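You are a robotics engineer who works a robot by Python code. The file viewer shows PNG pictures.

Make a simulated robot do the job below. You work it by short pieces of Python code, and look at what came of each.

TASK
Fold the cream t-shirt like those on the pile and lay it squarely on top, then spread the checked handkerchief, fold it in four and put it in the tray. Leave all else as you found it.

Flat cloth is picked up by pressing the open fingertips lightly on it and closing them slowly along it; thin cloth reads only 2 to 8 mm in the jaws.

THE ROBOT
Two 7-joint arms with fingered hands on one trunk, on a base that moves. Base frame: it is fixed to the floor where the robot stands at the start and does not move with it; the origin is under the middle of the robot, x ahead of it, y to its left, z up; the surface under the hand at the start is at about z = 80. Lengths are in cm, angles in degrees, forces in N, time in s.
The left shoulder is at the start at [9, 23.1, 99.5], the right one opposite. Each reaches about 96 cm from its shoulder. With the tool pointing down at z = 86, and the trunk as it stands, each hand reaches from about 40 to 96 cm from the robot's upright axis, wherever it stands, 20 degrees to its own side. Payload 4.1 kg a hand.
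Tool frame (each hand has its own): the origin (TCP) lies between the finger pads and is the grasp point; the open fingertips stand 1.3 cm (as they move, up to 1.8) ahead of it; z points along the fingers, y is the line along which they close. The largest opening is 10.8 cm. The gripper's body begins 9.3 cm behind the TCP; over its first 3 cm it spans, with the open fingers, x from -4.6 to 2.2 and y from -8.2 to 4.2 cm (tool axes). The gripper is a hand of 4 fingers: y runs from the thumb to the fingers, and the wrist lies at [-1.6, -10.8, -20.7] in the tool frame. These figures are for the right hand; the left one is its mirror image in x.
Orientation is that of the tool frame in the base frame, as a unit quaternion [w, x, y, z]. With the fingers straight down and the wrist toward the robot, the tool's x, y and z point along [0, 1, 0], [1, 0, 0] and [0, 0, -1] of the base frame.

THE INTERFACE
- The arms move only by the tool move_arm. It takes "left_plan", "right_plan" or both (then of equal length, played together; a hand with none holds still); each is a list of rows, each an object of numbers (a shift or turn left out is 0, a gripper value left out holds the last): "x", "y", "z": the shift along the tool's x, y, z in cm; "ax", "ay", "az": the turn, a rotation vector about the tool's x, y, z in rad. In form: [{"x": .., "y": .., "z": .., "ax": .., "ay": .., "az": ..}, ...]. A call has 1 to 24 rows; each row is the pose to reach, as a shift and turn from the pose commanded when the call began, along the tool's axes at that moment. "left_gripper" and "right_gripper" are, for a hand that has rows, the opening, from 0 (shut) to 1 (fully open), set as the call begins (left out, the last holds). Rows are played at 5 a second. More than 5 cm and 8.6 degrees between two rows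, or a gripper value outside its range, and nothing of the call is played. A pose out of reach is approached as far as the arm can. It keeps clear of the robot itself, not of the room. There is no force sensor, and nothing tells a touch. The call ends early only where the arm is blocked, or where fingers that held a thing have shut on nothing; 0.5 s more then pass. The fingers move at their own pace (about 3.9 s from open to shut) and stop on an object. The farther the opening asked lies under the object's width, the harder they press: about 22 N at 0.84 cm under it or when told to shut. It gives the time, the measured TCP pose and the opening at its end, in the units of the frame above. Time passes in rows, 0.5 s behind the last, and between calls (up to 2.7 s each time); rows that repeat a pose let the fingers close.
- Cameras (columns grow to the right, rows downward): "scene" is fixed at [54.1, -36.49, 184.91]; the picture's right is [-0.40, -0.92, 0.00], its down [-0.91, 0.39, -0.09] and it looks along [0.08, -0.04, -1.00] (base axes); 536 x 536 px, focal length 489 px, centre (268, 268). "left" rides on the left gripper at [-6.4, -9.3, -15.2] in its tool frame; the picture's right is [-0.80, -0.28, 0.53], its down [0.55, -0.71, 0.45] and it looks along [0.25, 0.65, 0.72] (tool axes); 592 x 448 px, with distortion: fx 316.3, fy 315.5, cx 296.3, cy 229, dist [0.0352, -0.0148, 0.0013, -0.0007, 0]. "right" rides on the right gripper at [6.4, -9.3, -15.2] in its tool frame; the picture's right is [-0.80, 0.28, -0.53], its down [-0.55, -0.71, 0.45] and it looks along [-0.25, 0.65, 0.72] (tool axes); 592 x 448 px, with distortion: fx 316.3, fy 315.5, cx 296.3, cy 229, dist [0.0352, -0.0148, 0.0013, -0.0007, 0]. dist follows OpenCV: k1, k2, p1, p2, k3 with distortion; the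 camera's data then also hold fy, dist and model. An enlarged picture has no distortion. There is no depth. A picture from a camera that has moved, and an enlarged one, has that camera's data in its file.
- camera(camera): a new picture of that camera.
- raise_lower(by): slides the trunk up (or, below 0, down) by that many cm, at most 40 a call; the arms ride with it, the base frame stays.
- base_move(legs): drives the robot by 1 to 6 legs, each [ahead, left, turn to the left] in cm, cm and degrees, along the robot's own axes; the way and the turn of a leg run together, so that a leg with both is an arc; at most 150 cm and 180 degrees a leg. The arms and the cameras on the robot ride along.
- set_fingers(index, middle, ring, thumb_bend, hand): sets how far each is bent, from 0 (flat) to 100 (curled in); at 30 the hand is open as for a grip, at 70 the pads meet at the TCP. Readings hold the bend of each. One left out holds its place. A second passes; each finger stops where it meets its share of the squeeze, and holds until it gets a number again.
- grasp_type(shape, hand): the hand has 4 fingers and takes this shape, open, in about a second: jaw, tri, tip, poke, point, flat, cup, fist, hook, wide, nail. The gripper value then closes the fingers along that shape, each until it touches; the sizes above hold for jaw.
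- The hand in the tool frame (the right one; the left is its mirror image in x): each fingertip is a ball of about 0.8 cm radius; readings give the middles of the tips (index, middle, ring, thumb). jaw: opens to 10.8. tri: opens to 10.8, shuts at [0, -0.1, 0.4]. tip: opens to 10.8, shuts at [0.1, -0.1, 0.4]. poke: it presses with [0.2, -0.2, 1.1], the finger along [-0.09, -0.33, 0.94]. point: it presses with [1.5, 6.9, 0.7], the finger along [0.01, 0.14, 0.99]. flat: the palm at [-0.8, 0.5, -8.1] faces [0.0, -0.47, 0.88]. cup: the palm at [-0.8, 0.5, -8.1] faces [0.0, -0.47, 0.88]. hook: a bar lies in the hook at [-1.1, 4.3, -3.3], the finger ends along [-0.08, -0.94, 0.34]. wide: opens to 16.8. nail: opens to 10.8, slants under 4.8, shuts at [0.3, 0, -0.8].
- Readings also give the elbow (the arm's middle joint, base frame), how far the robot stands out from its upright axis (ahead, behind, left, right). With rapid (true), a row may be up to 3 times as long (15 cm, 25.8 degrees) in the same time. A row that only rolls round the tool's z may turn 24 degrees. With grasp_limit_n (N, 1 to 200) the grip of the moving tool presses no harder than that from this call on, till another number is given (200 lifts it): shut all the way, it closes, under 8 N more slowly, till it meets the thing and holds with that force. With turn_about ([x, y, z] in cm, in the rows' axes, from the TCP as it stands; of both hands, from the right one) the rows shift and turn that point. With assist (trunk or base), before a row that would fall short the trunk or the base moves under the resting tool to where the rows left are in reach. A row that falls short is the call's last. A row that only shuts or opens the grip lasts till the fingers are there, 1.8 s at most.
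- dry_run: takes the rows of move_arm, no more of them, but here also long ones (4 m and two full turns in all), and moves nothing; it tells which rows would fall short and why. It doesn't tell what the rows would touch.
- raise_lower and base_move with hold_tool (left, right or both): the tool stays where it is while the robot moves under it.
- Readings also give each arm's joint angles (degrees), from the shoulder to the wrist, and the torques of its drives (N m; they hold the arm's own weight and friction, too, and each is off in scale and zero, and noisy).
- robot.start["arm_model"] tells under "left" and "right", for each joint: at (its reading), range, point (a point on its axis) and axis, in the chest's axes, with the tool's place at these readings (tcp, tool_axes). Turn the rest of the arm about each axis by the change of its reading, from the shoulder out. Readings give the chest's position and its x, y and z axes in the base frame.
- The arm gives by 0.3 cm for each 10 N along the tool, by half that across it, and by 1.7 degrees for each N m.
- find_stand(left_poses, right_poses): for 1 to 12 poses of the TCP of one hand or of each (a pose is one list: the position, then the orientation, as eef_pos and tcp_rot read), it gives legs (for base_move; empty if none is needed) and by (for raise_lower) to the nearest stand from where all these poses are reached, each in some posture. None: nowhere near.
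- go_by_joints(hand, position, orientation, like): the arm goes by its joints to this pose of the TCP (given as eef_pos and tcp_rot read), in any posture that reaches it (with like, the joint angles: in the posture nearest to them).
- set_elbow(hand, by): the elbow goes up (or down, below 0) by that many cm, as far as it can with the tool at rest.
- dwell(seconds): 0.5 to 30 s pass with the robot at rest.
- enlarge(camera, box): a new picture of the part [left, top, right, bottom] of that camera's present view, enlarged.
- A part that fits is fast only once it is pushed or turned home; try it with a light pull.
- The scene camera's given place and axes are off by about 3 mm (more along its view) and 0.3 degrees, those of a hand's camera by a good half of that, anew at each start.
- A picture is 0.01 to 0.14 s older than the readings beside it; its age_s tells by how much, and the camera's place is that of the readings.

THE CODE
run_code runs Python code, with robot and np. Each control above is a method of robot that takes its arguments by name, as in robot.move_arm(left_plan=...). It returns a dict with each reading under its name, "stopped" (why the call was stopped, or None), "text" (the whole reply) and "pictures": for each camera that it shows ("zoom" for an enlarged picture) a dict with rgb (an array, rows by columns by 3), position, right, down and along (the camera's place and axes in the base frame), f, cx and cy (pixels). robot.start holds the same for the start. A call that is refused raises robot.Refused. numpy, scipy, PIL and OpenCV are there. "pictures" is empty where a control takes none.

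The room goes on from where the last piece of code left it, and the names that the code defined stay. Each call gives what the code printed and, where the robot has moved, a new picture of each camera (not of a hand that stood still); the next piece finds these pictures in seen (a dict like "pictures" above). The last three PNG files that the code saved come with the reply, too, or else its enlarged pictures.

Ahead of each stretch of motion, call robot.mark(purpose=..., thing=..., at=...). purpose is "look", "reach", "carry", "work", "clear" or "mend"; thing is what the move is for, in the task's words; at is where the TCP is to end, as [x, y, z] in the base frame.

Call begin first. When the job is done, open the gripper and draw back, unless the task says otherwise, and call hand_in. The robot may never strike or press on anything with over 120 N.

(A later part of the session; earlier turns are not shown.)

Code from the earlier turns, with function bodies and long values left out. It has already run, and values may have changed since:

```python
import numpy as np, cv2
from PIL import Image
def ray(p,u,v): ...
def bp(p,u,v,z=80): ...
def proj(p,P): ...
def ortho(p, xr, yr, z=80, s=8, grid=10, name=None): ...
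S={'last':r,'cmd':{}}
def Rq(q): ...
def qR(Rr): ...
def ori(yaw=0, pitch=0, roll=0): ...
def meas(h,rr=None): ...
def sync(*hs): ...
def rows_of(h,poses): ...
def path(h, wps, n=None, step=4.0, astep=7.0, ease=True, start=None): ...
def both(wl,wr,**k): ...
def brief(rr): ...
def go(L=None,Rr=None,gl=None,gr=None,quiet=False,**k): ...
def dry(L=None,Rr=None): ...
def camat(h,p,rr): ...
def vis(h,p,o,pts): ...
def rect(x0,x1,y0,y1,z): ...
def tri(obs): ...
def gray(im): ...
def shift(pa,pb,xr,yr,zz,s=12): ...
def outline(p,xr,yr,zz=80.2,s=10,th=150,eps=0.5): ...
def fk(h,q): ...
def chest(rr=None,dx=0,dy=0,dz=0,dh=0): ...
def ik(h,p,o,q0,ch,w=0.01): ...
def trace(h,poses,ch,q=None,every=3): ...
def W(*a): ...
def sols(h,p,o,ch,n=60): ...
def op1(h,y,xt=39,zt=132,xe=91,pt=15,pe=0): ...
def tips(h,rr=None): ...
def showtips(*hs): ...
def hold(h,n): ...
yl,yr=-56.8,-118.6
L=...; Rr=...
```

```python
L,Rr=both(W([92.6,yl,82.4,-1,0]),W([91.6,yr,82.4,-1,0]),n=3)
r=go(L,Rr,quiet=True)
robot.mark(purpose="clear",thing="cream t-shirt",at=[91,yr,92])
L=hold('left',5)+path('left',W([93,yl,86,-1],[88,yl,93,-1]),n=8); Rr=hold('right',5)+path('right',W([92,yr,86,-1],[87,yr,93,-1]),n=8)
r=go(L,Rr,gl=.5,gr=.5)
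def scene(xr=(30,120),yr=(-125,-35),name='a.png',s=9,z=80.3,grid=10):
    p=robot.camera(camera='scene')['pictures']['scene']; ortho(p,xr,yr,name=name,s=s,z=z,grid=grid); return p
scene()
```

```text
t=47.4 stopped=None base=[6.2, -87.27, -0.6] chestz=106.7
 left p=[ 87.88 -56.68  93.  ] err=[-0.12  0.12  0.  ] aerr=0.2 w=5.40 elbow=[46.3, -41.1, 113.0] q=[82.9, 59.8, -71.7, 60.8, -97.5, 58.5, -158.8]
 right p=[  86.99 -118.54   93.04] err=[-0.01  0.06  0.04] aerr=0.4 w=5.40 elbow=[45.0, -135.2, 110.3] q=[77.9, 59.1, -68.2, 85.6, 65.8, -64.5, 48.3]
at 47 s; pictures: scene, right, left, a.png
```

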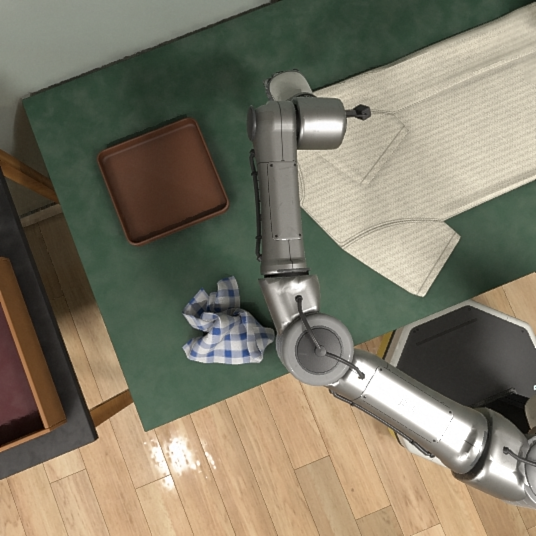

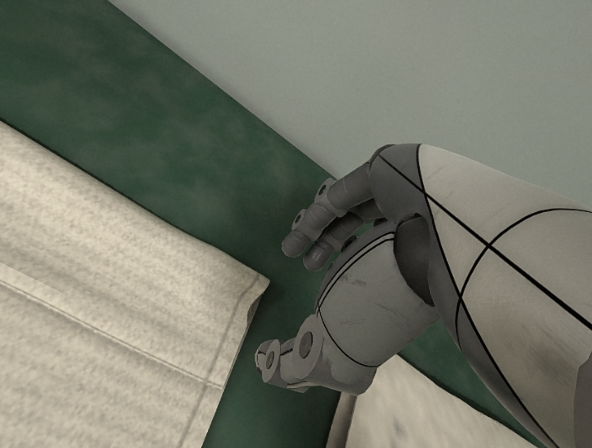

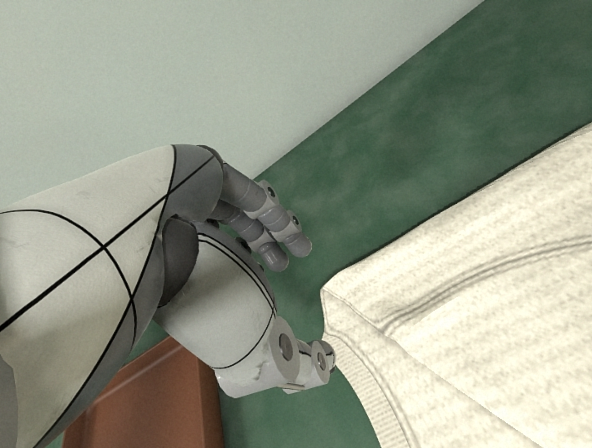

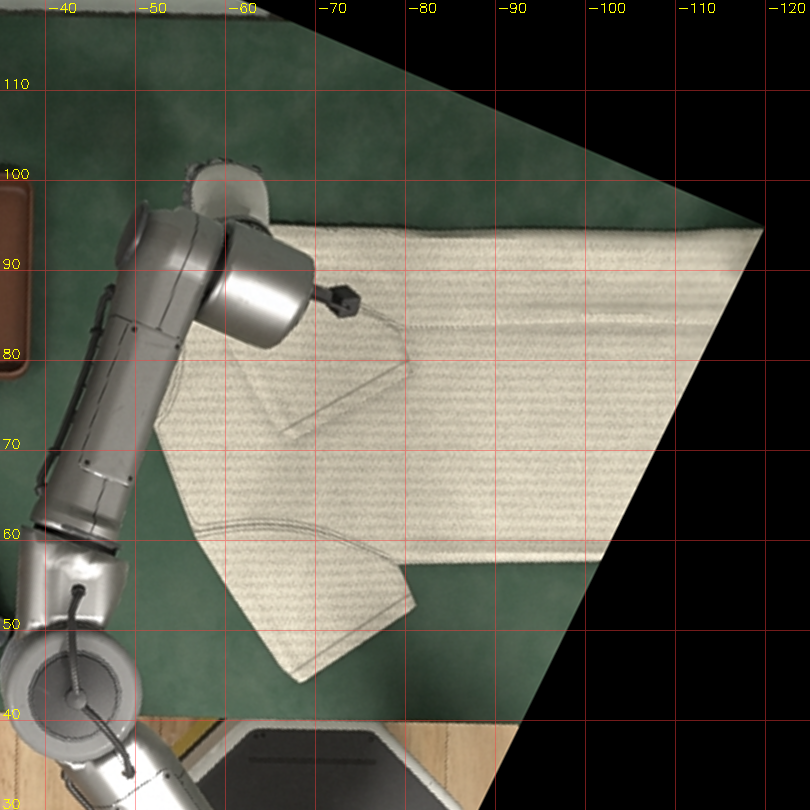

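```python
ortho(seen['right'],(65,105),(-135,-95),z=80.6,s=14,grid=5,name='a.png')
ortho(seen['left'],(65,105),(-80,-40),z=80.6,s=14,grid=5,name='b.png')
zz_=robot.enlarge(camera='scene',box=[290,130,536,320])['pictures']['zoom']
ortho(zz_,(40,80),(-105,-48),z=80.2,s=16,grid=5,name='c.png')
```

```text
at 47 s; pictures: a.png, b.png, c.png
```

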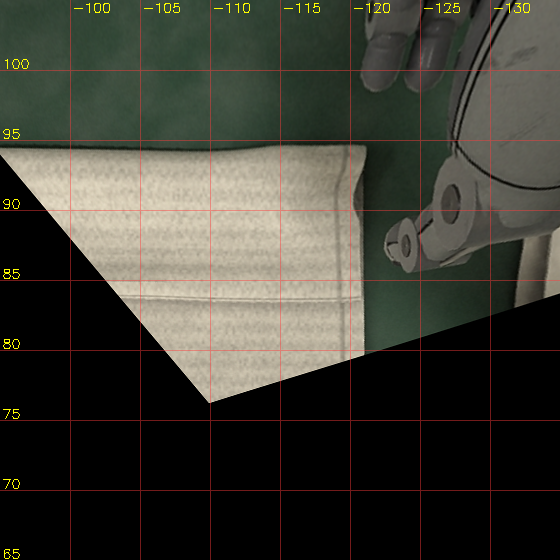

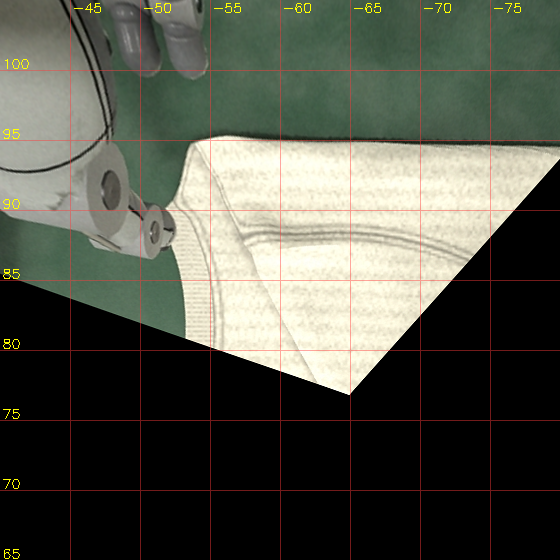

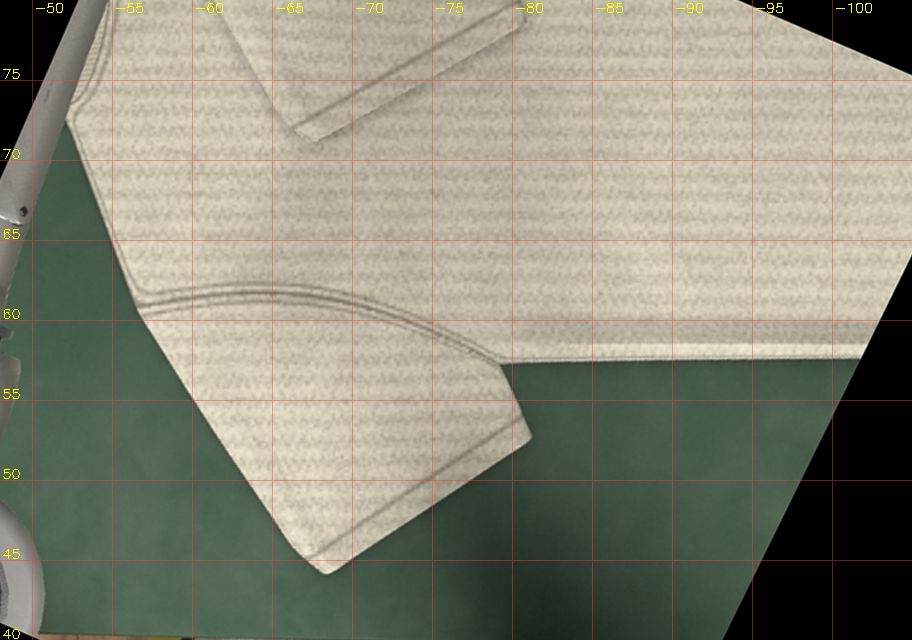

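```python
o=dry(L=W([70,-63,94,12],[49.1,-69.8,86,25],[49.1,-69.8,81.2,25],[58,-69.5,93,12],[68,-69.3,96,0],[82,-69.1,83,-25]),Rr=W([72,-118.7,92,20],[60,-118.8,86,40],[60,-118.8,81.2,40],[63,-118.5,86,20],[68,-118.3,87,0],[72,-118.2,83,-40]))
ch=chest()
for yw in (0,15,25,33):
    q,e,el=ik('left',[49.1,-69.8,81.2],ori(yw),[70,84,-77,125,-110,54,-118],ch); print(yw,q.round(0),round(e,2),el.round(0))
```

```text
every row is in reach
left fingertips at the last pose, as now bent (base frame): [[84.7, -71.3, 82.6], [85.5, -69.6, 82.7], [86.3, -68.0, 83.0], [78.9, -67.3, 82.8]]
right fingertips at the last pose, as now bent (base frame): [[75.1, -119.7, 82.6], [74.0, -121.2, 82.6], [72.9, -122.6, 83.0], [69.1, -116.2, 82.7]]
0 [  65.   66.  -64.  143. -130.   90.  -90.] 0.86 [ 42. -35. 106.]
15 [  78.   61.  -78.  143. -128.   98.  -66.] 0.19 [ 46. -40. 110.]
25 [  76.   57.  -75.  141. -126.  107.  -58.] 0.04 [ 47. -41. 108.]
33 [  77.   54.  -76.  139. -123.  110.  -49.] 0.04 [ 48. -43. 108.]
at 47 s; pictures: scene
```

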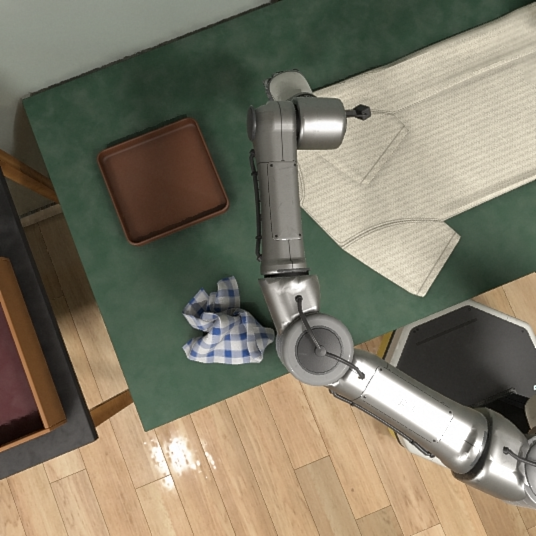

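```python
robot.mark(purpose="reach",thing="cream t-shirt (near sleeve and hem corner)",at=[49.1,-69.8,81.2])
L,Rr=both(W([68,-63.5,93,14],[49.2,-69.8,85.5,28]),W([72,-118.7,92,22],[60.2,-118.6,85.5,43]))
r=go(L,Rr,gl=.31,gr=.28); showtips()
ortho(seen['right'],(48,78),(-130,-100),z=80.2,s=20,grid=5,name='a.png')
ortho(seen['left'],(38,68),(-88,-58),z=80.2,s=20,grid=5,name='b.png') if False else None
```

```text
t=50.5 stopped=None base=[6.2, -87.27, -0.6] chestz=106.7
 left p=[ 49.12 -69.8   85.5 ] err=[-0.08  0.    0.  ] aerr=0.3 w=3.22 elbow=[46.9, -42.8, 116.1] q=[90.1, 58.6, -82.2, 141.4, -115.9, 101.9, -50.8]
 right p=[  60.17 -118.65   85.45] err=[-0.03 -0.05 -0.05] aerr=0.3 w=2.89 elbow=[26.1, -147.6, 112.8] q=[56.9, 91.8, -64.2, 132.2, 78.9, -40.6, 16.5]
left [57.0, 57.0, 57.0, 59.0] [[-0.76, 2.44, 0.36], [0.93, 2.48, 0.45], [2.82, 2.51, 0.09], [0.18, -2.43, 0.27]] [[51.63, -69.33, 85.15], [50.88, -67.82, 85.06], [50.02, -66.13, 85.42], [46.89, -70.78, 85.22]]
right [59.0, 59.0, 59.0, 59.0] [[0.91, 2.36, 0.35], [-0.98, 2.35, 0.42], [-2.83, 2.28, 0.03], [-0.1, -2.41, 0.31]] [[61.28, -116.38, 85.1], [62.56, -117.77, 85.04], [63.77, -119.17, 85.43], [58.47, -120.36, 85.14]]
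at 51 s; pictures: scene, right, left, a.png
```

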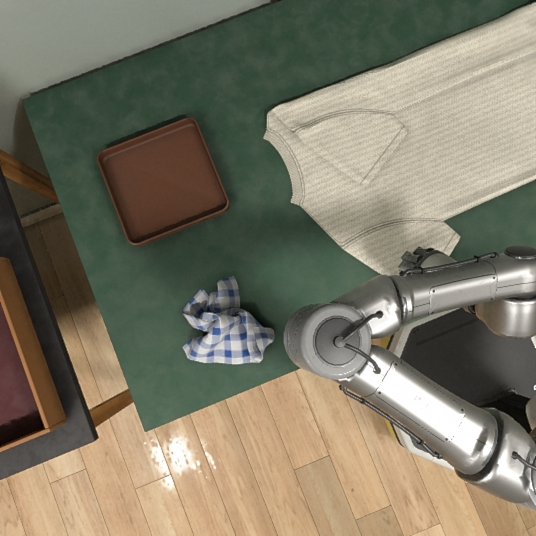

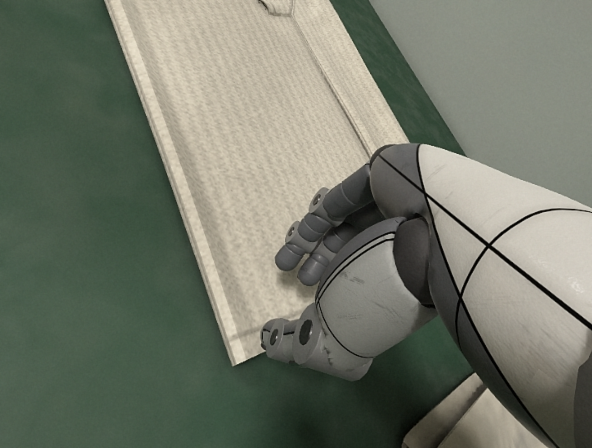

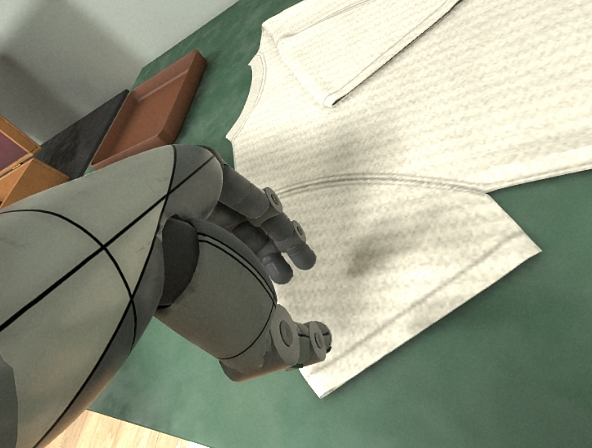

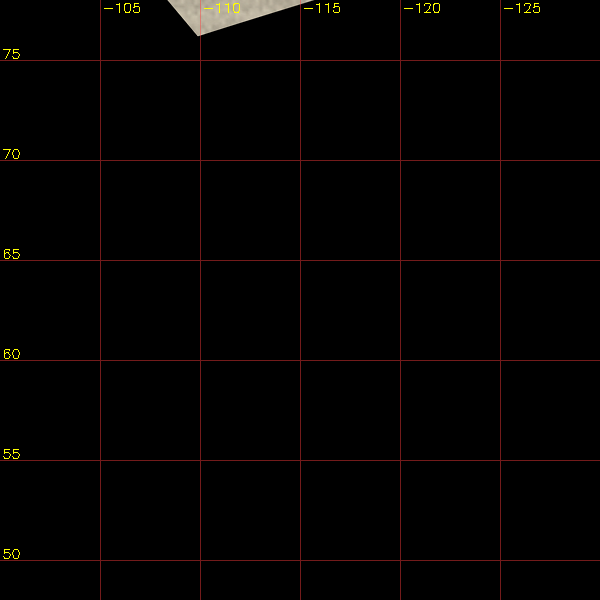

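```python
def local(h,c,half=12,z=80.2,s=24,name=None,p=None,marks=True,grid=2):
    p=p or robot.camera(camera=h)['pictures'][h]
    xr=(c[0]-half,c[0]+half); yr=(c[1]-half,c[1]+half)
    im=ortho(p,xr,yr,z=z,s=s,grid=grid)
    if marks:
        for t in tips(h): cv2.circle(im,(int((yr[1]-t[1])*s),int((xr[1]-t[0])*s)),int(.8*s),(0,120,255),2)
    if name: Image.fromarray(im).save(name)
    return im
Image.fromarray(np.hstack([local('left',(50,-72)),local('right',(60,-118))])).save('a.png')
```

```text
at 51 s; pictures: a.png
```

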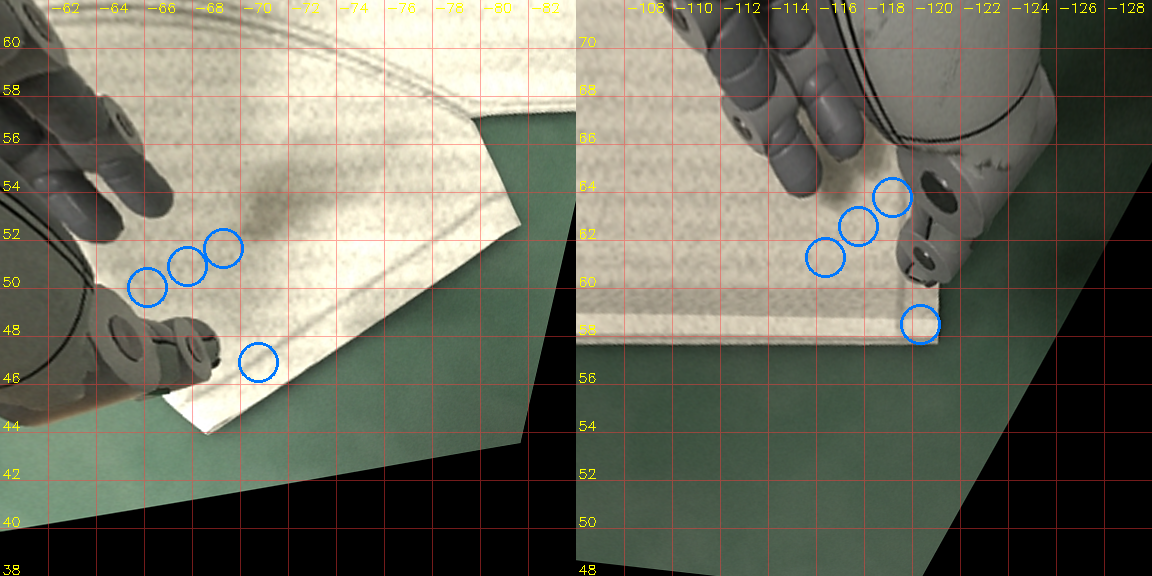

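```python
a=robot.enlarge(camera='right',box=[180,270,300,380])['pictures']['zoom']
b=robot.enlarge(camera='left',box=[300,0,480,130])['pictures']['zoom']
```

```text
at 51 s; pictures: 044_zoom.png, 045_zoom.png
```

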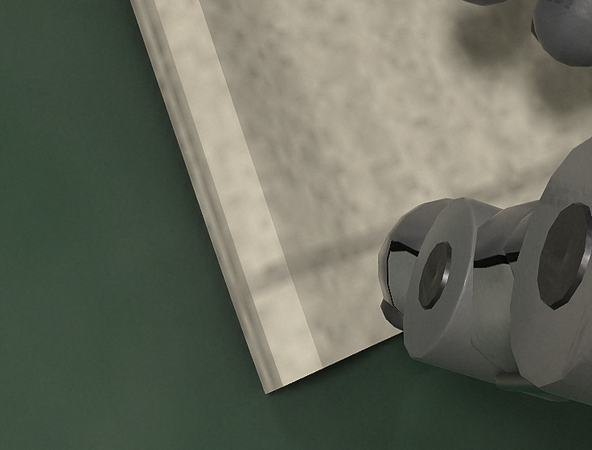

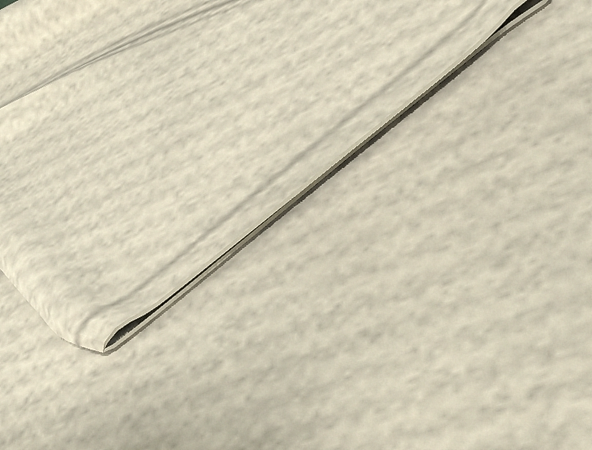

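```python
def pinch_rows(h,shift,n=8,nm=6,dz=0):
    p,o=S['cmd'][h]; d=o.apply([0,1,0]); d[2]=0; d/=np.linalg.norm(d)
    return [(p+d*shift*min((i+1)/nm,1)+np.array([0,0,dz])*min((i+1)/nm,1),o) for i in range(n)]
L,Rr=both(W([49.15,-69.85,81.2,28]),W([60.25,-118.5,81.2,43]),n=5)
r=go(L,Rr)
r=go(pinch_rows('left',1.3),pinch_rows('right',1.3),gl=0,gr=0); showtips()
```

```text
t=51.9 stopped=None base=[6.2, -87.27, -0.6] chestz=106.9
 left p=[ 49.04 -69.88  81.46] err=[-0.11 -0.03  0.26] aerr=0.5 w=3.26 elbow=[48.0, -43.5, 112.9] q=[85.3, 55.7, -85.7, 140.8, -123.0, 101.9, -48.7]
 right p=[  60.26 -118.55   81.44] err=[ 0.01 -0.05  0.24] aerr=0.4 w=2.92 elbow=[26.9, -147.5, 110.9] q=[53.7, 89.2, -67.9, 130.9, 70.9, -37.1, 19.1]
t=54.0 stopped=None base=[6.2, -87.28, -0.6] chestz=106.9
 left p=[ 50.19 -69.27  81.49] err=[-0.11 -0.03  0.29] aerr=0.4 w=0.00 elbow=[47.2, -42.4, 113.3] q=[85.4, 57.8, -85.8, 139.3, -123.4, 99.8, -51.5]
 right p=[  61.25 -117.69   81.49] err=[ 0.05 -0.08  0.29] aerr=0.5 w=0.00 elbow=[28.1, -147.21, 110.2] q=[54.6, 87.1, -67.7, 129.7, 70.5, -38.5, 19.9]
left [71.0, 70.0, 71.0, 70.0] [[-0.62, 0.16, 0.41], [0.91, 0.55, 0.51], [2.81, 0.1, 0.01], [-0.1, -0.71, 0.4]] [[50.62, -69.74, 81.08], [50.25, -68.21, 80.98], [48.96, -66.74, 81.47], [49.61, -69.69, 81.09]]
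right [70.0, 70.0, 71.0, 70.0] [[1.01, 0.14, 0.41], [-0.93, 0.55, 0.44], [-2.62, 0.09, 0.04], [0.03, -1.16, 0.38]] [[60.67, -116.86, 81.07], [62.29, -118.0, 81.06], [63.1, -119.55, 81.47], [60.38, -118.46, 81.11]]
at 54 s; pictures: scene, right, left
```

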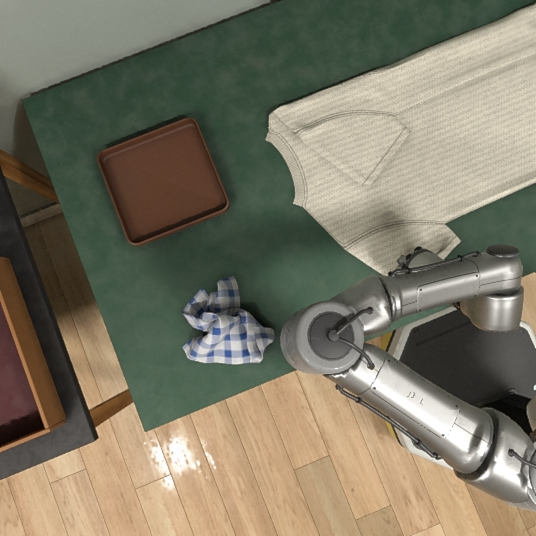

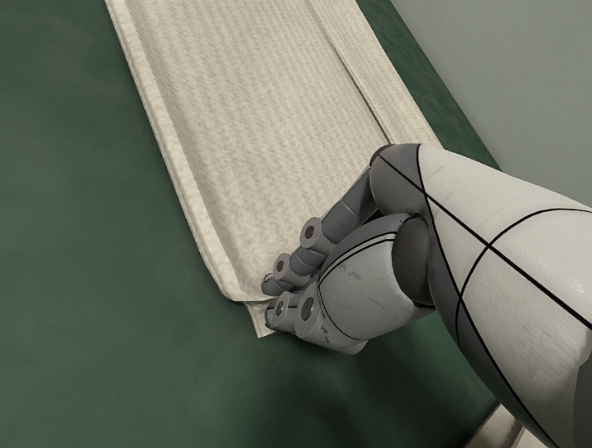

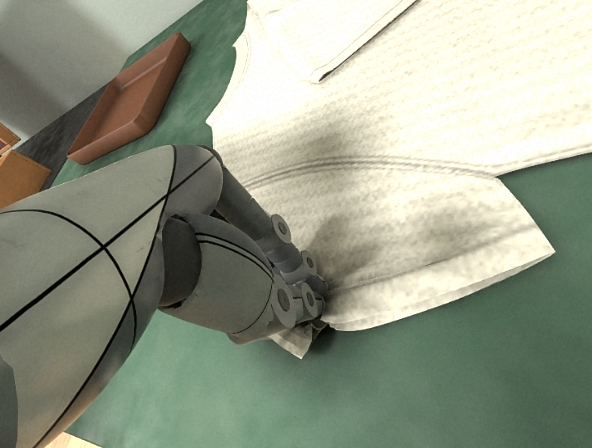

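```python
a=robot.enlarge(camera='left',box=[250,240,430,380])['pictures']['zoom']
b=robot.enlarge(camera='right',box=[195,250,325,350])['pictures']['zoom']
```

```text
at 54 s; pictures: 049_zoom.png, 050_zoom.png
```

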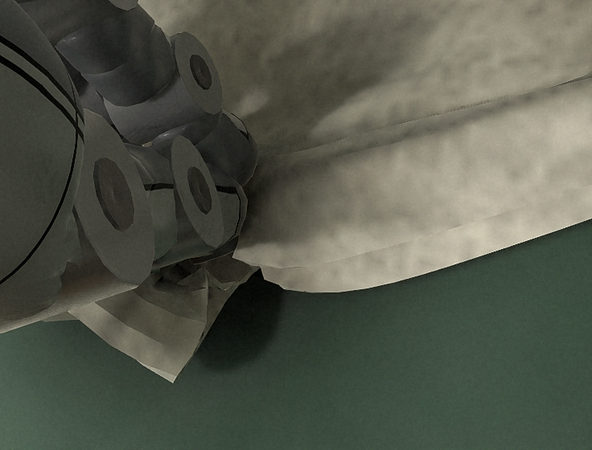

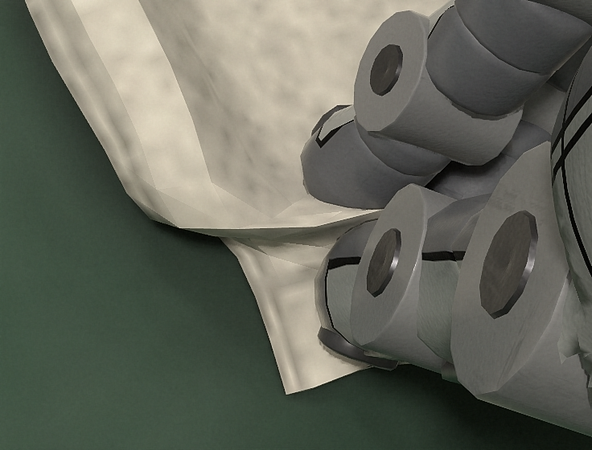

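```python
robot.mark(purpose="work",thing="cream t-shirt: fold the near side in",at=[82.5,-69.2,83])
L,Rr=both(W([52.5,-69.2,88,24],[60,-69.2,94.3,12],[68,-69.2,96,0],[76,-69.2,93.3,-12]),W([61.9,-117.7,84.6,35],[64.5,-117.7,87.5,18],[68,-117.7,88.4,0],[71.5,-117.7,87.3,-18]),n=15)
r=go(L,Rr)
```

```text
t=58.0 stopped=None base=[6.2, -87.27, -0.6] chestz=106.5
 left p=[ 75.88 -69.17  93.4 ] err=[-0.12  0.03  0.1 ] aerr=0.4 w=0.00 elbow=[44.3, -39.5, 116.4] q=[88.6, 64.9, -76.9, 92.0, -101.7, 59.8, -139.1]
 right p=[  71.45 -117.71   87.26] err=[-0.05 -0.01 -0.04] aerr=0.2 w=0.00 elbow=[37.9, -142.0, 107.1] q=[64.4, 70.7, -65.2, 121.8, 49.2, -81.0, 86.2]
at 58 s; pictures: scene, right, left
```

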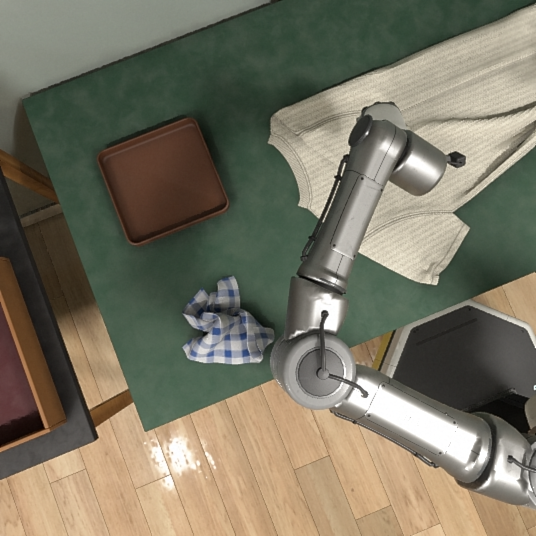

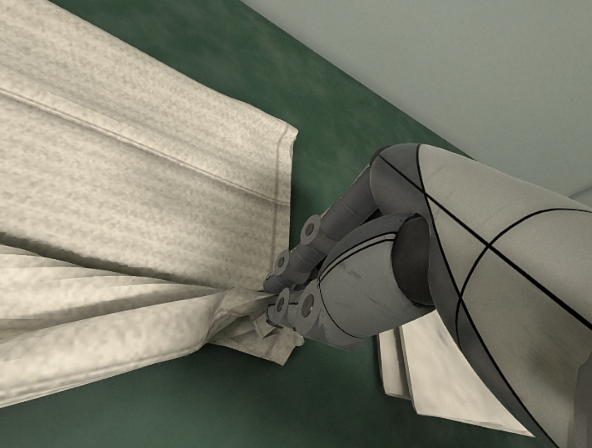

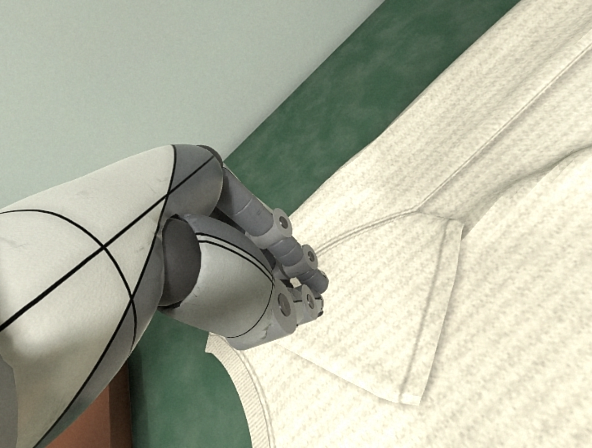

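```python
zz_=robot.enlarge(camera='scene',box=[256,20,536,300])['pictures']['zoom']
ortho(zz_,(38,100),(-120,-45),z=80.3,s=13,grid=5,name='a.png')
ortho(seen['right'],(55,100),(-135,-90),z=81,s=14,grid=5,name='b.png')
```

```text
at 58 s; pictures: a.png, b.png
```

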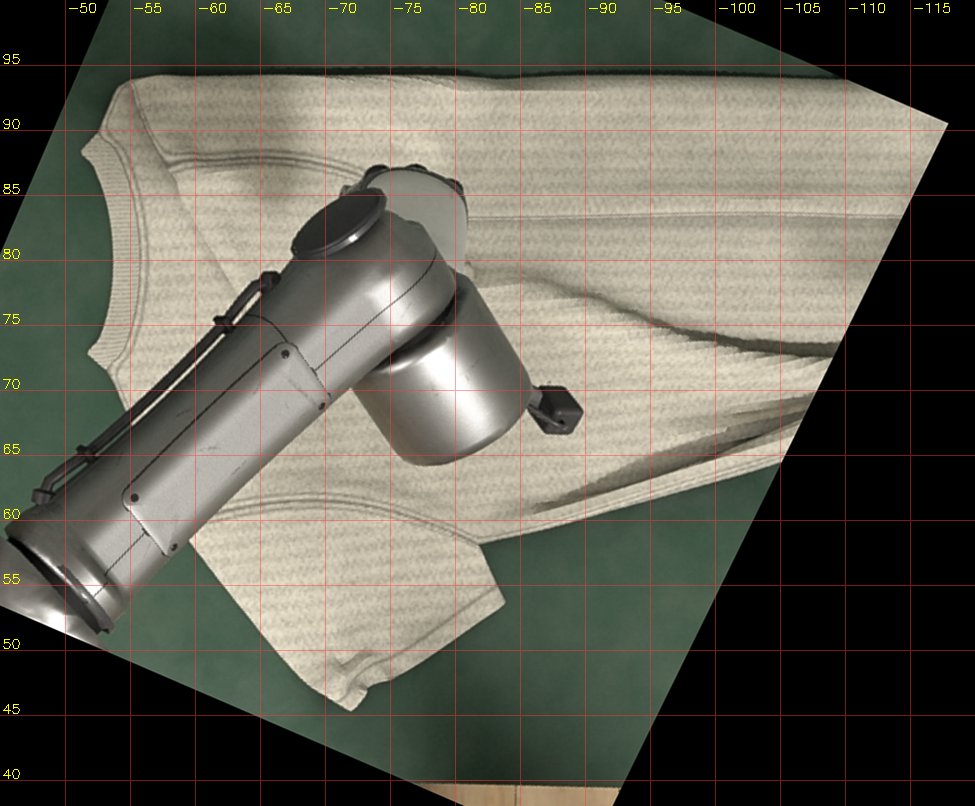

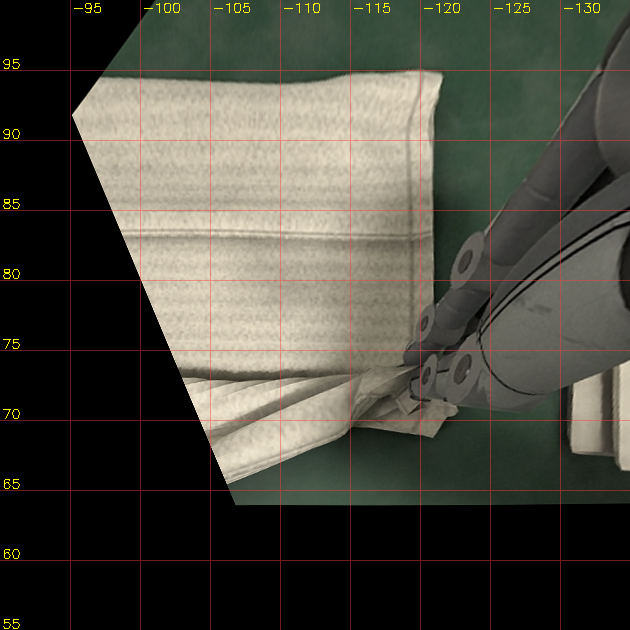

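```python
robot.mark(purpose="mend",thing="cream t-shirt (near sleeve slipped)",at=[51.5,-70.5,81.2])
L,Rr=both(W([62,-70,91,12],[51.5,-70.5,85.5,28]),W([66,-117.7,87,12],[61.2,-117.8,83.3,38]),n=12)
r=go(L,Rr,gl=.55)
zz_=robot.enlarge(camera='scene',box=[256,20,536,300])['pictures']['zoom']
ortho(zz_,(38,100),(-120,-45),z=80.3,s=13,grid=5,name='a.png')
local('left',(52,-73),name='b.png')
```

```text
t=61.6 stopped=None base=[6.2, -87.27, -0.6] chestz=106.7
 left p=[ 51.41 -70.55  85.54] err=[-0.09 -0.05  0.04] aerr=0.4 w=5.99 elbow=[47.1, -43.0, 116.0] q=[90.0, 58.3, -82.0, 137.3, -116.5, 100.3, -54.2]
 right p=[  61.13 -117.78   83.32] err=[-0.07  0.02  0.02] aerr=0.2 w=0.00 elbow=[27.5, -147.3, 110.9] q=[54.8, 88.5, -65.6, 131.8, 68.6, -41.3, 27.1]
at 62 s; pictures: scene, right, left, a.png, b.png
```

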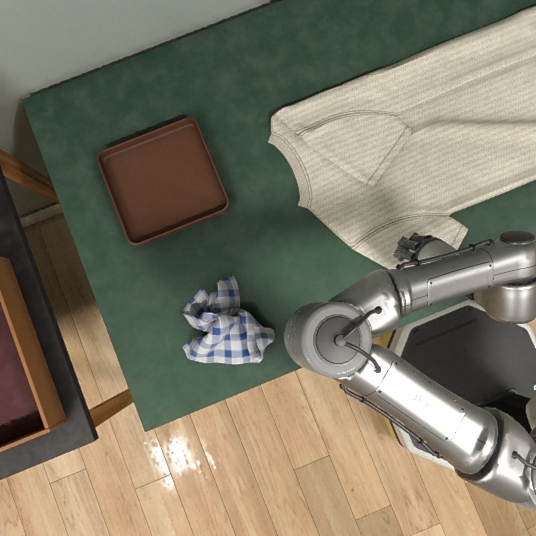

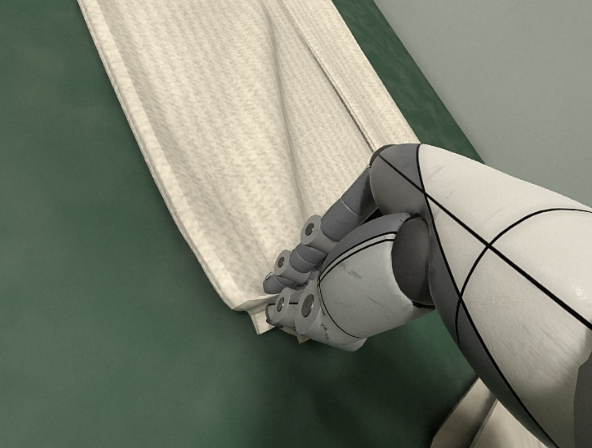

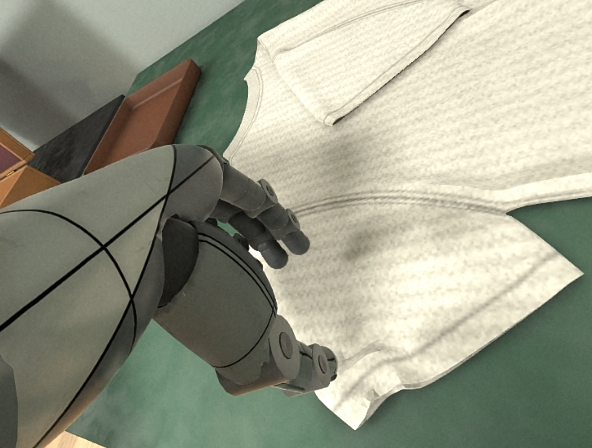

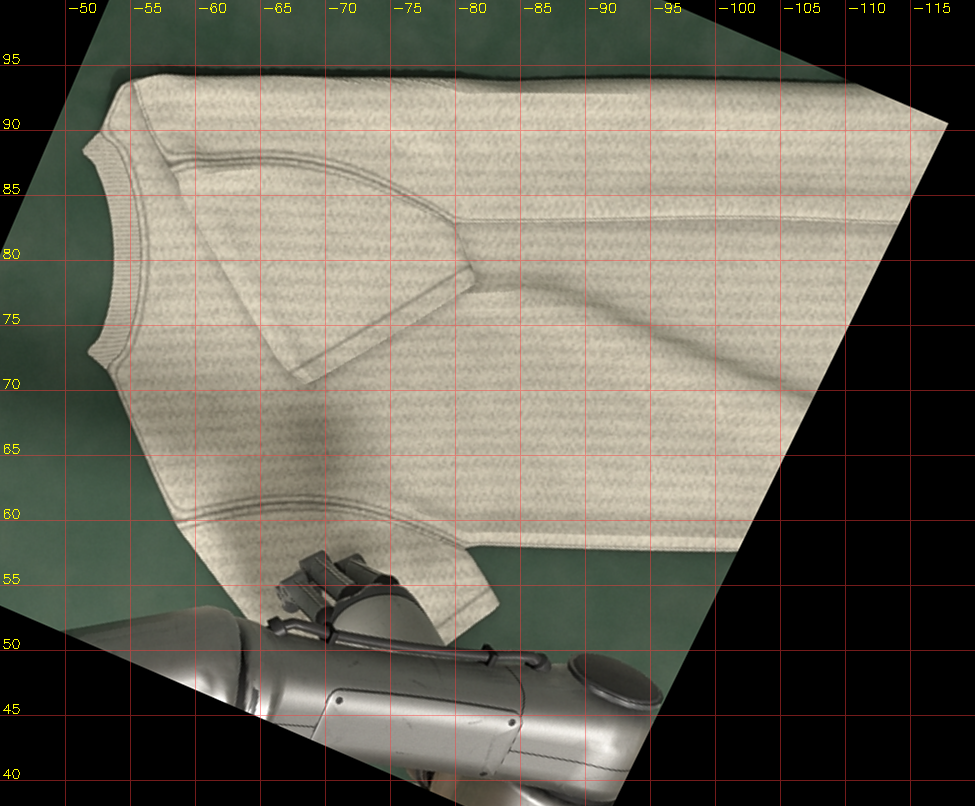

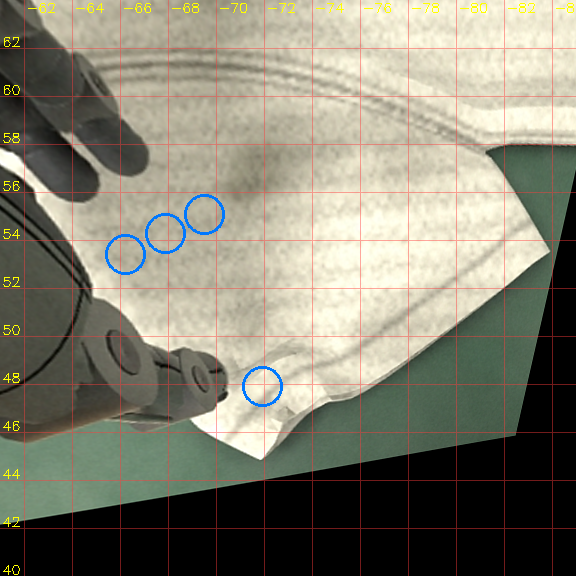

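```python
go(path('left',W([51.9,-71.8,81.12,28]),n=5),quiet=True)
r=go(pinch_rows('left',2.0,n=12,nm=10),gl=0); showtips('left')
p,o=S['cmd']['left']
r=go(path('left',W([p[0]+1.0,p[1]+1.2,86,24]),n=4))
a=robot.enlarge(camera='left',box=[230,180,500,400])['pictures']['zoom']
```

```text
t=66.1 stopped=None base=[6.2, -87.27, -0.6] chestz=106.7
 left p=[ 53.59 -70.91  81.53] err=[-0.08 -0.05  0.41] aerr=0.4 w=0.00 elbow=[47.9, -43.41, 113.2] q=[86.0, 56.1, -85.1, 133.0, -123.0, 97.7, -55.5]
 right p=[  61.14 -117.85   83.31] err=[-0.06 -0.05  0.01] aerr=0.2 w=0.00 elbow=[27.5, -147.3, 110.8] q=[54.8, 88.5, -65.6, 131.6, 68.7, -41.2, 26.9]
left [70.0, 71.0, 72.0, 70.0] [[-0.82, 0.26, 0.42], [0.99, 0.42, 0.49], [2.77, 0.08, -0.09], [-0.02, -1.57, 0.46]] [[54.21, -71.51, 81.11], [53.5, -69.84, 81.04], [52.36, -68.43, 81.61], [52.22, -71.67, 81.06]]
t=67.6 stopped=None base=[6.2, -87.28, -0.6] chestz=106.7
 left p=[ 54.58 -69.67  86.02] err=[-0.09 -0.01  0.02] aerr=0.1 w=0.00 elbow=[45.3, -40.8, 116.7] q=[90.1, 62.6, -82.3, 133.3, -118.0, 94.0, -64.8]
 right p=[  61.16 -117.83   83.31] err=[-0.04 -0.03  0.01] aerr=0.2 w=0.00 elbow=[27.5, -147.3, 110.9] q=[54.8, 88.5, -65.6, 131.7, 68.7, -41.2, 27.0]
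at 68 s; pictures: scene, left, 061_zoom.png
```

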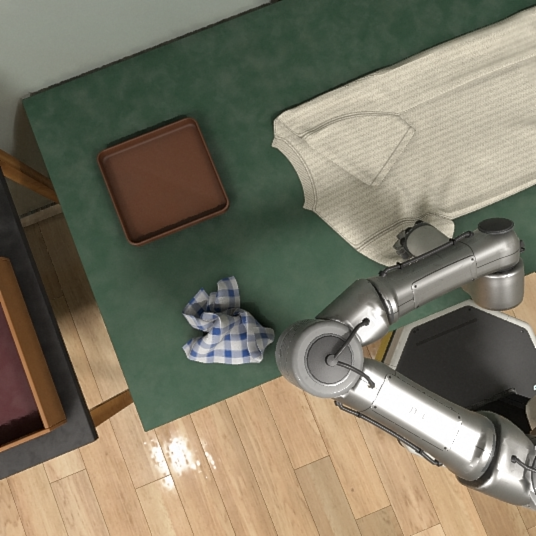

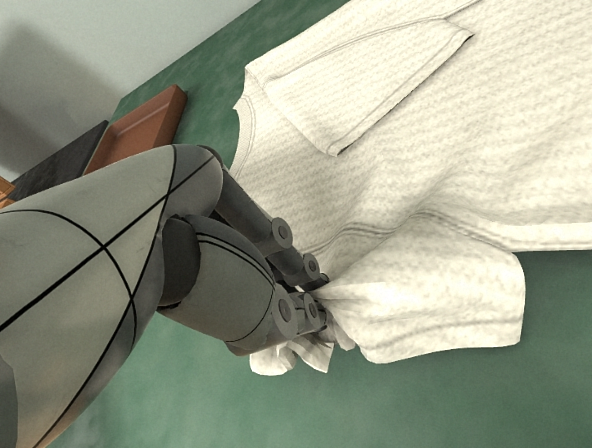

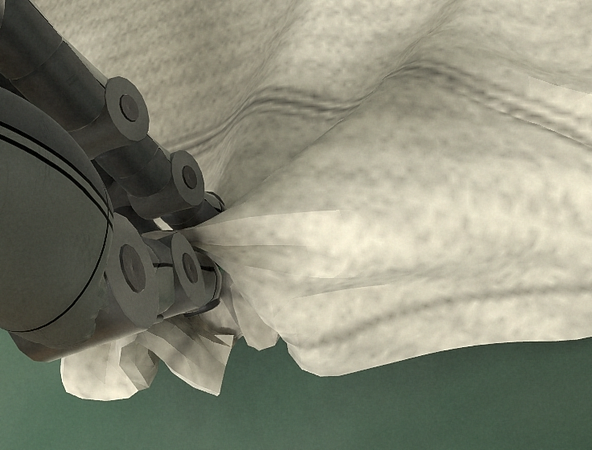

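```python
robot.mark(purpose="work",thing="cream t-shirt: fold the near side in",at=[78.5,-68.2,83])
L,Rr=both(W([57.5,-68.5,91,18],[62.5,-68.1,94,9],[68,-68.0,94.7,0],[74,-68.1,92.5,-12]),W([62.3,-117.9,86,28],[65,-118,88.2,14],[68,-118,88.7,0],[71.5,-118,87.6,-18]),n=13)
r=go(L,Rr)
def sc2(xr=(50,100),yr=(-120,-45),z=80.8,name='a.png',s=13,box=[256,20,536,300]):
    p=robot.enlarge(camera='scene',box=box)['pictures']['zoom']; ortho(p,xr,yr,z=z,s=s,grid=5,name=name); return p
sc2()
```

```text
t=71.5 stopped=None base=[6.2, -87.27, -0.6] chestz=106.8
 left p=[ 73.9  -68.08  92.52] err=[-0.1   0.02  0.02] aerr=0.2 w=0.00 elbow=[42.9, -38.0, 116.5] q=[87.6, 67.8, -77.6, 96.6, -102.7, 58.6, -137.4]
 right p=[  71.49 -117.98   87.58] err=[-0.01  0.02 -0.02] aerr=0.2 w=0.00 elbow=[37.8, -142.1, 107.3] q=[64.1, 70.9, -64.7, 121.6, 49.3, -80.9, 85.8]
at 72 s; pictures: scene, right, left, a.png
```

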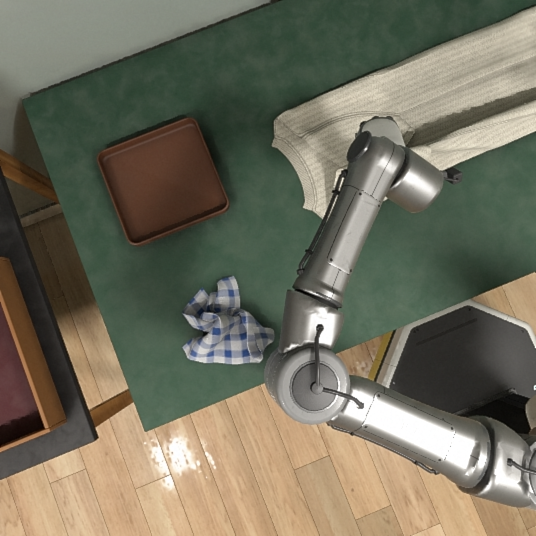

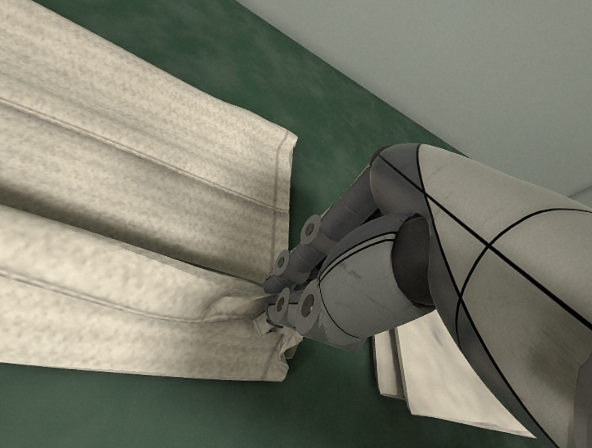

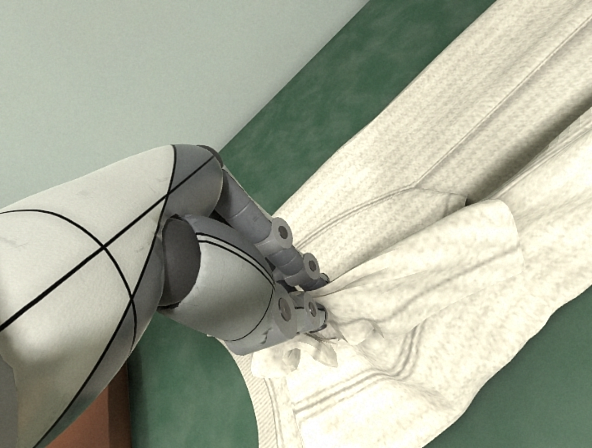

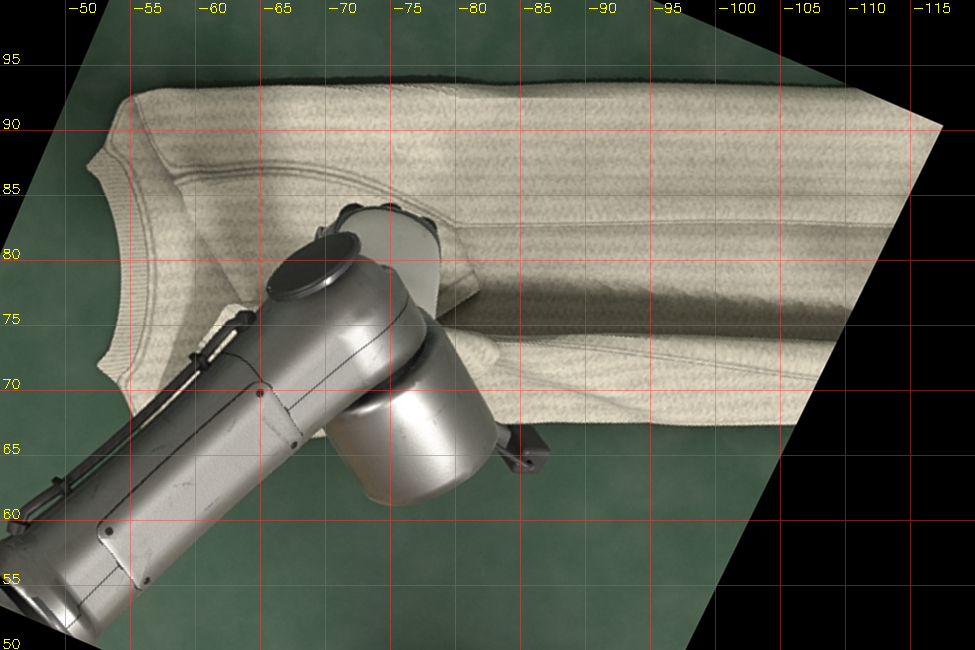

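```python
L,Rr=both(W([77,-68.2,88,-19,-10],[77.8,-68.2,83.6,-25,-20]),W([72.6,-118,85.5,-28,-10],[72.6,-118,83,-38,-20]),n=8)
dry(L,Rr); r=go(L,Rr)
sc2()
```

```text
every row is in reach
left fingertips at the last pose, as now bent (base frame): [[77.4, -69.1, 83.2], [78.4, -67.3, 83.1], [79.0, -65.7, 83.6], [76.6, -67.6, 83.7]]
right fingertips at the last pose, as now bent (base frame): [[73.2, -117.4, 82.4], [72.1, -118.8, 82.4], [71.0, -120.2, 83.0], [71.8, -117.3, 83.0]]
t=73.8 stopped=None base=[6.2, -87.27, -0.6] chestz=106.8
 left p=[ 77.68 -68.13  83.65] err=[-0.12  0.07  0.05] aerr=0.4 w=0.00 elbow=[49.0, -44.6, 108.8] q=[78.6, 51.5, -72.5, 67.8, -90.6, 70.0, -172.0]
 right p=[  72.58 -117.99   82.95] err=[-0.02  0.01 -0.05] aerr=0.0 w=0.00 elbow=[41.7, -138.7, 105.9] q=[66.6, 63.0, -64.4, 105.0, 69.0, -88.5, 92.8]
at 74 s; pictures: scene, right, left, a.png
```

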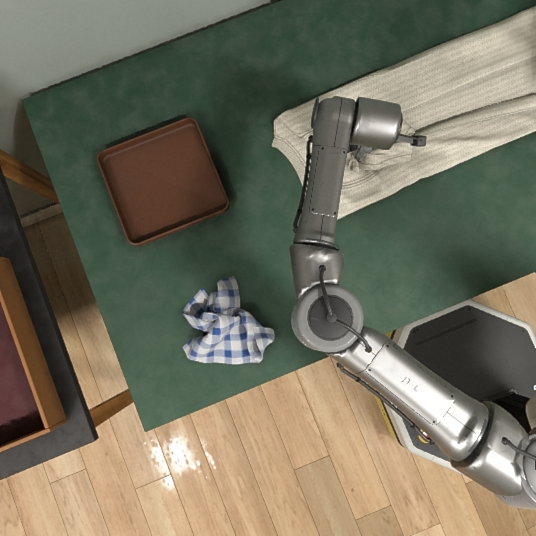

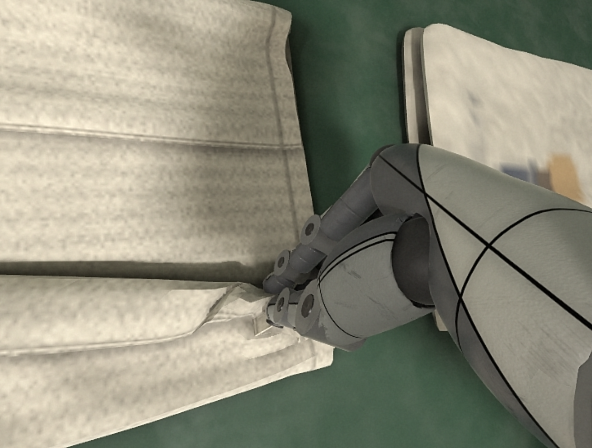

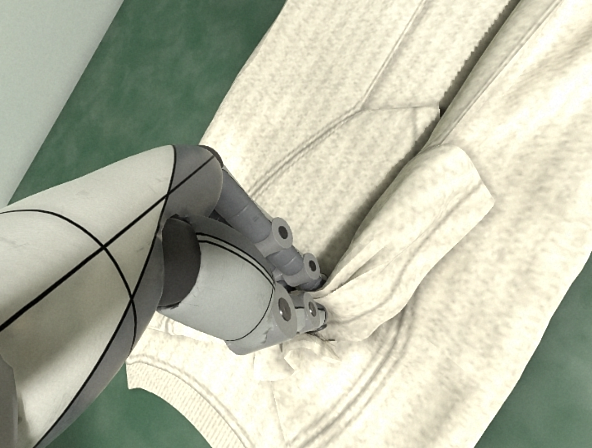

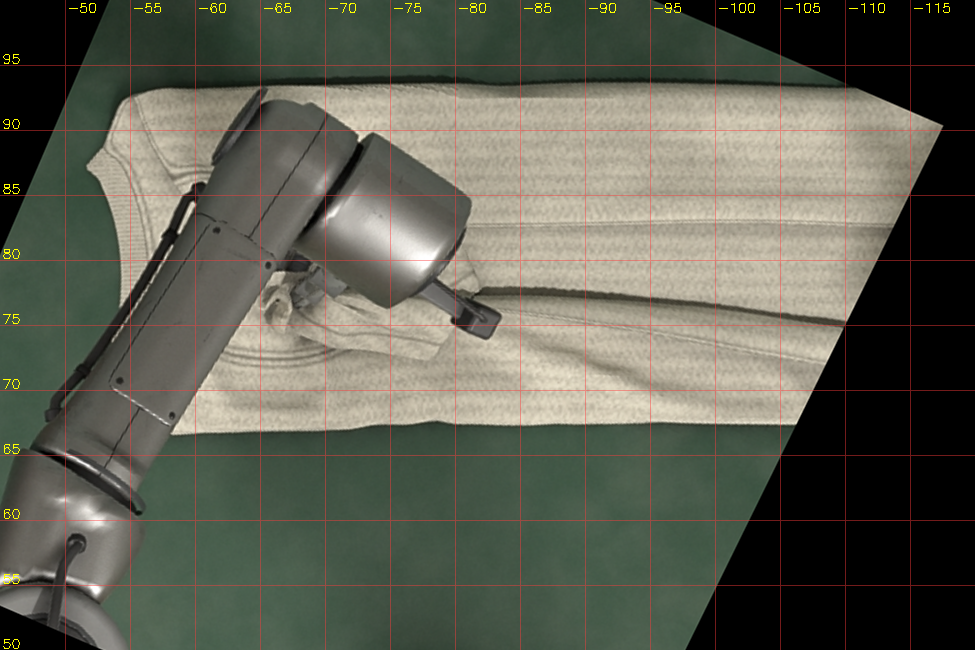

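```python
robot.mark(purpose="clear",thing="cream t-shirt",at=[76,-62,96])
L=path('left',W([77.8,-68.2,84.3,-25,-20]),n=6,ease=False)+path('left',W([78.5,-68,88,-18,-12],[72,-60,98,0,0]),n=8,start=W([77.8,-68.2,84.3,-25,-20])[0])
Rr=path('right',W([72.6,-118,83.7,-38,-20]),n=6,ease=False)+path('right',W([73.5,-118.5,87,-28,-12],[70,-121,97,0,0]),n=8,start=W([72.6,-118,83.7,-38,-20])[0])
r=go(L,Rr,gl=.5,gr=.5)
sc2()
```

```text
t=78.0 stopped=None base=[6.2, -87.27, -0.6] chestz=106.7
 left p=[ 71.84 -59.93  98.05] err=[-0.16  0.07  0.05] aerr=0.0 w=5.37 elbow=[38.0, -34.0, 117.3] q=[84.9, 77.1, -68.0, 99.1, -102.1, 69.4, -134.4]
 right p=[  69.95 -121.     97.  ] err=[-0.05  0.   -0.  ] aerr=0.1 w=5.33 elbow=[32.9, -144.8, 112.9] q=[68.6, 81.9, -57.2, 122.0, 67.5, -71.4, 60.2]
at 78 s; pictures: scene, right, left, a.png
```

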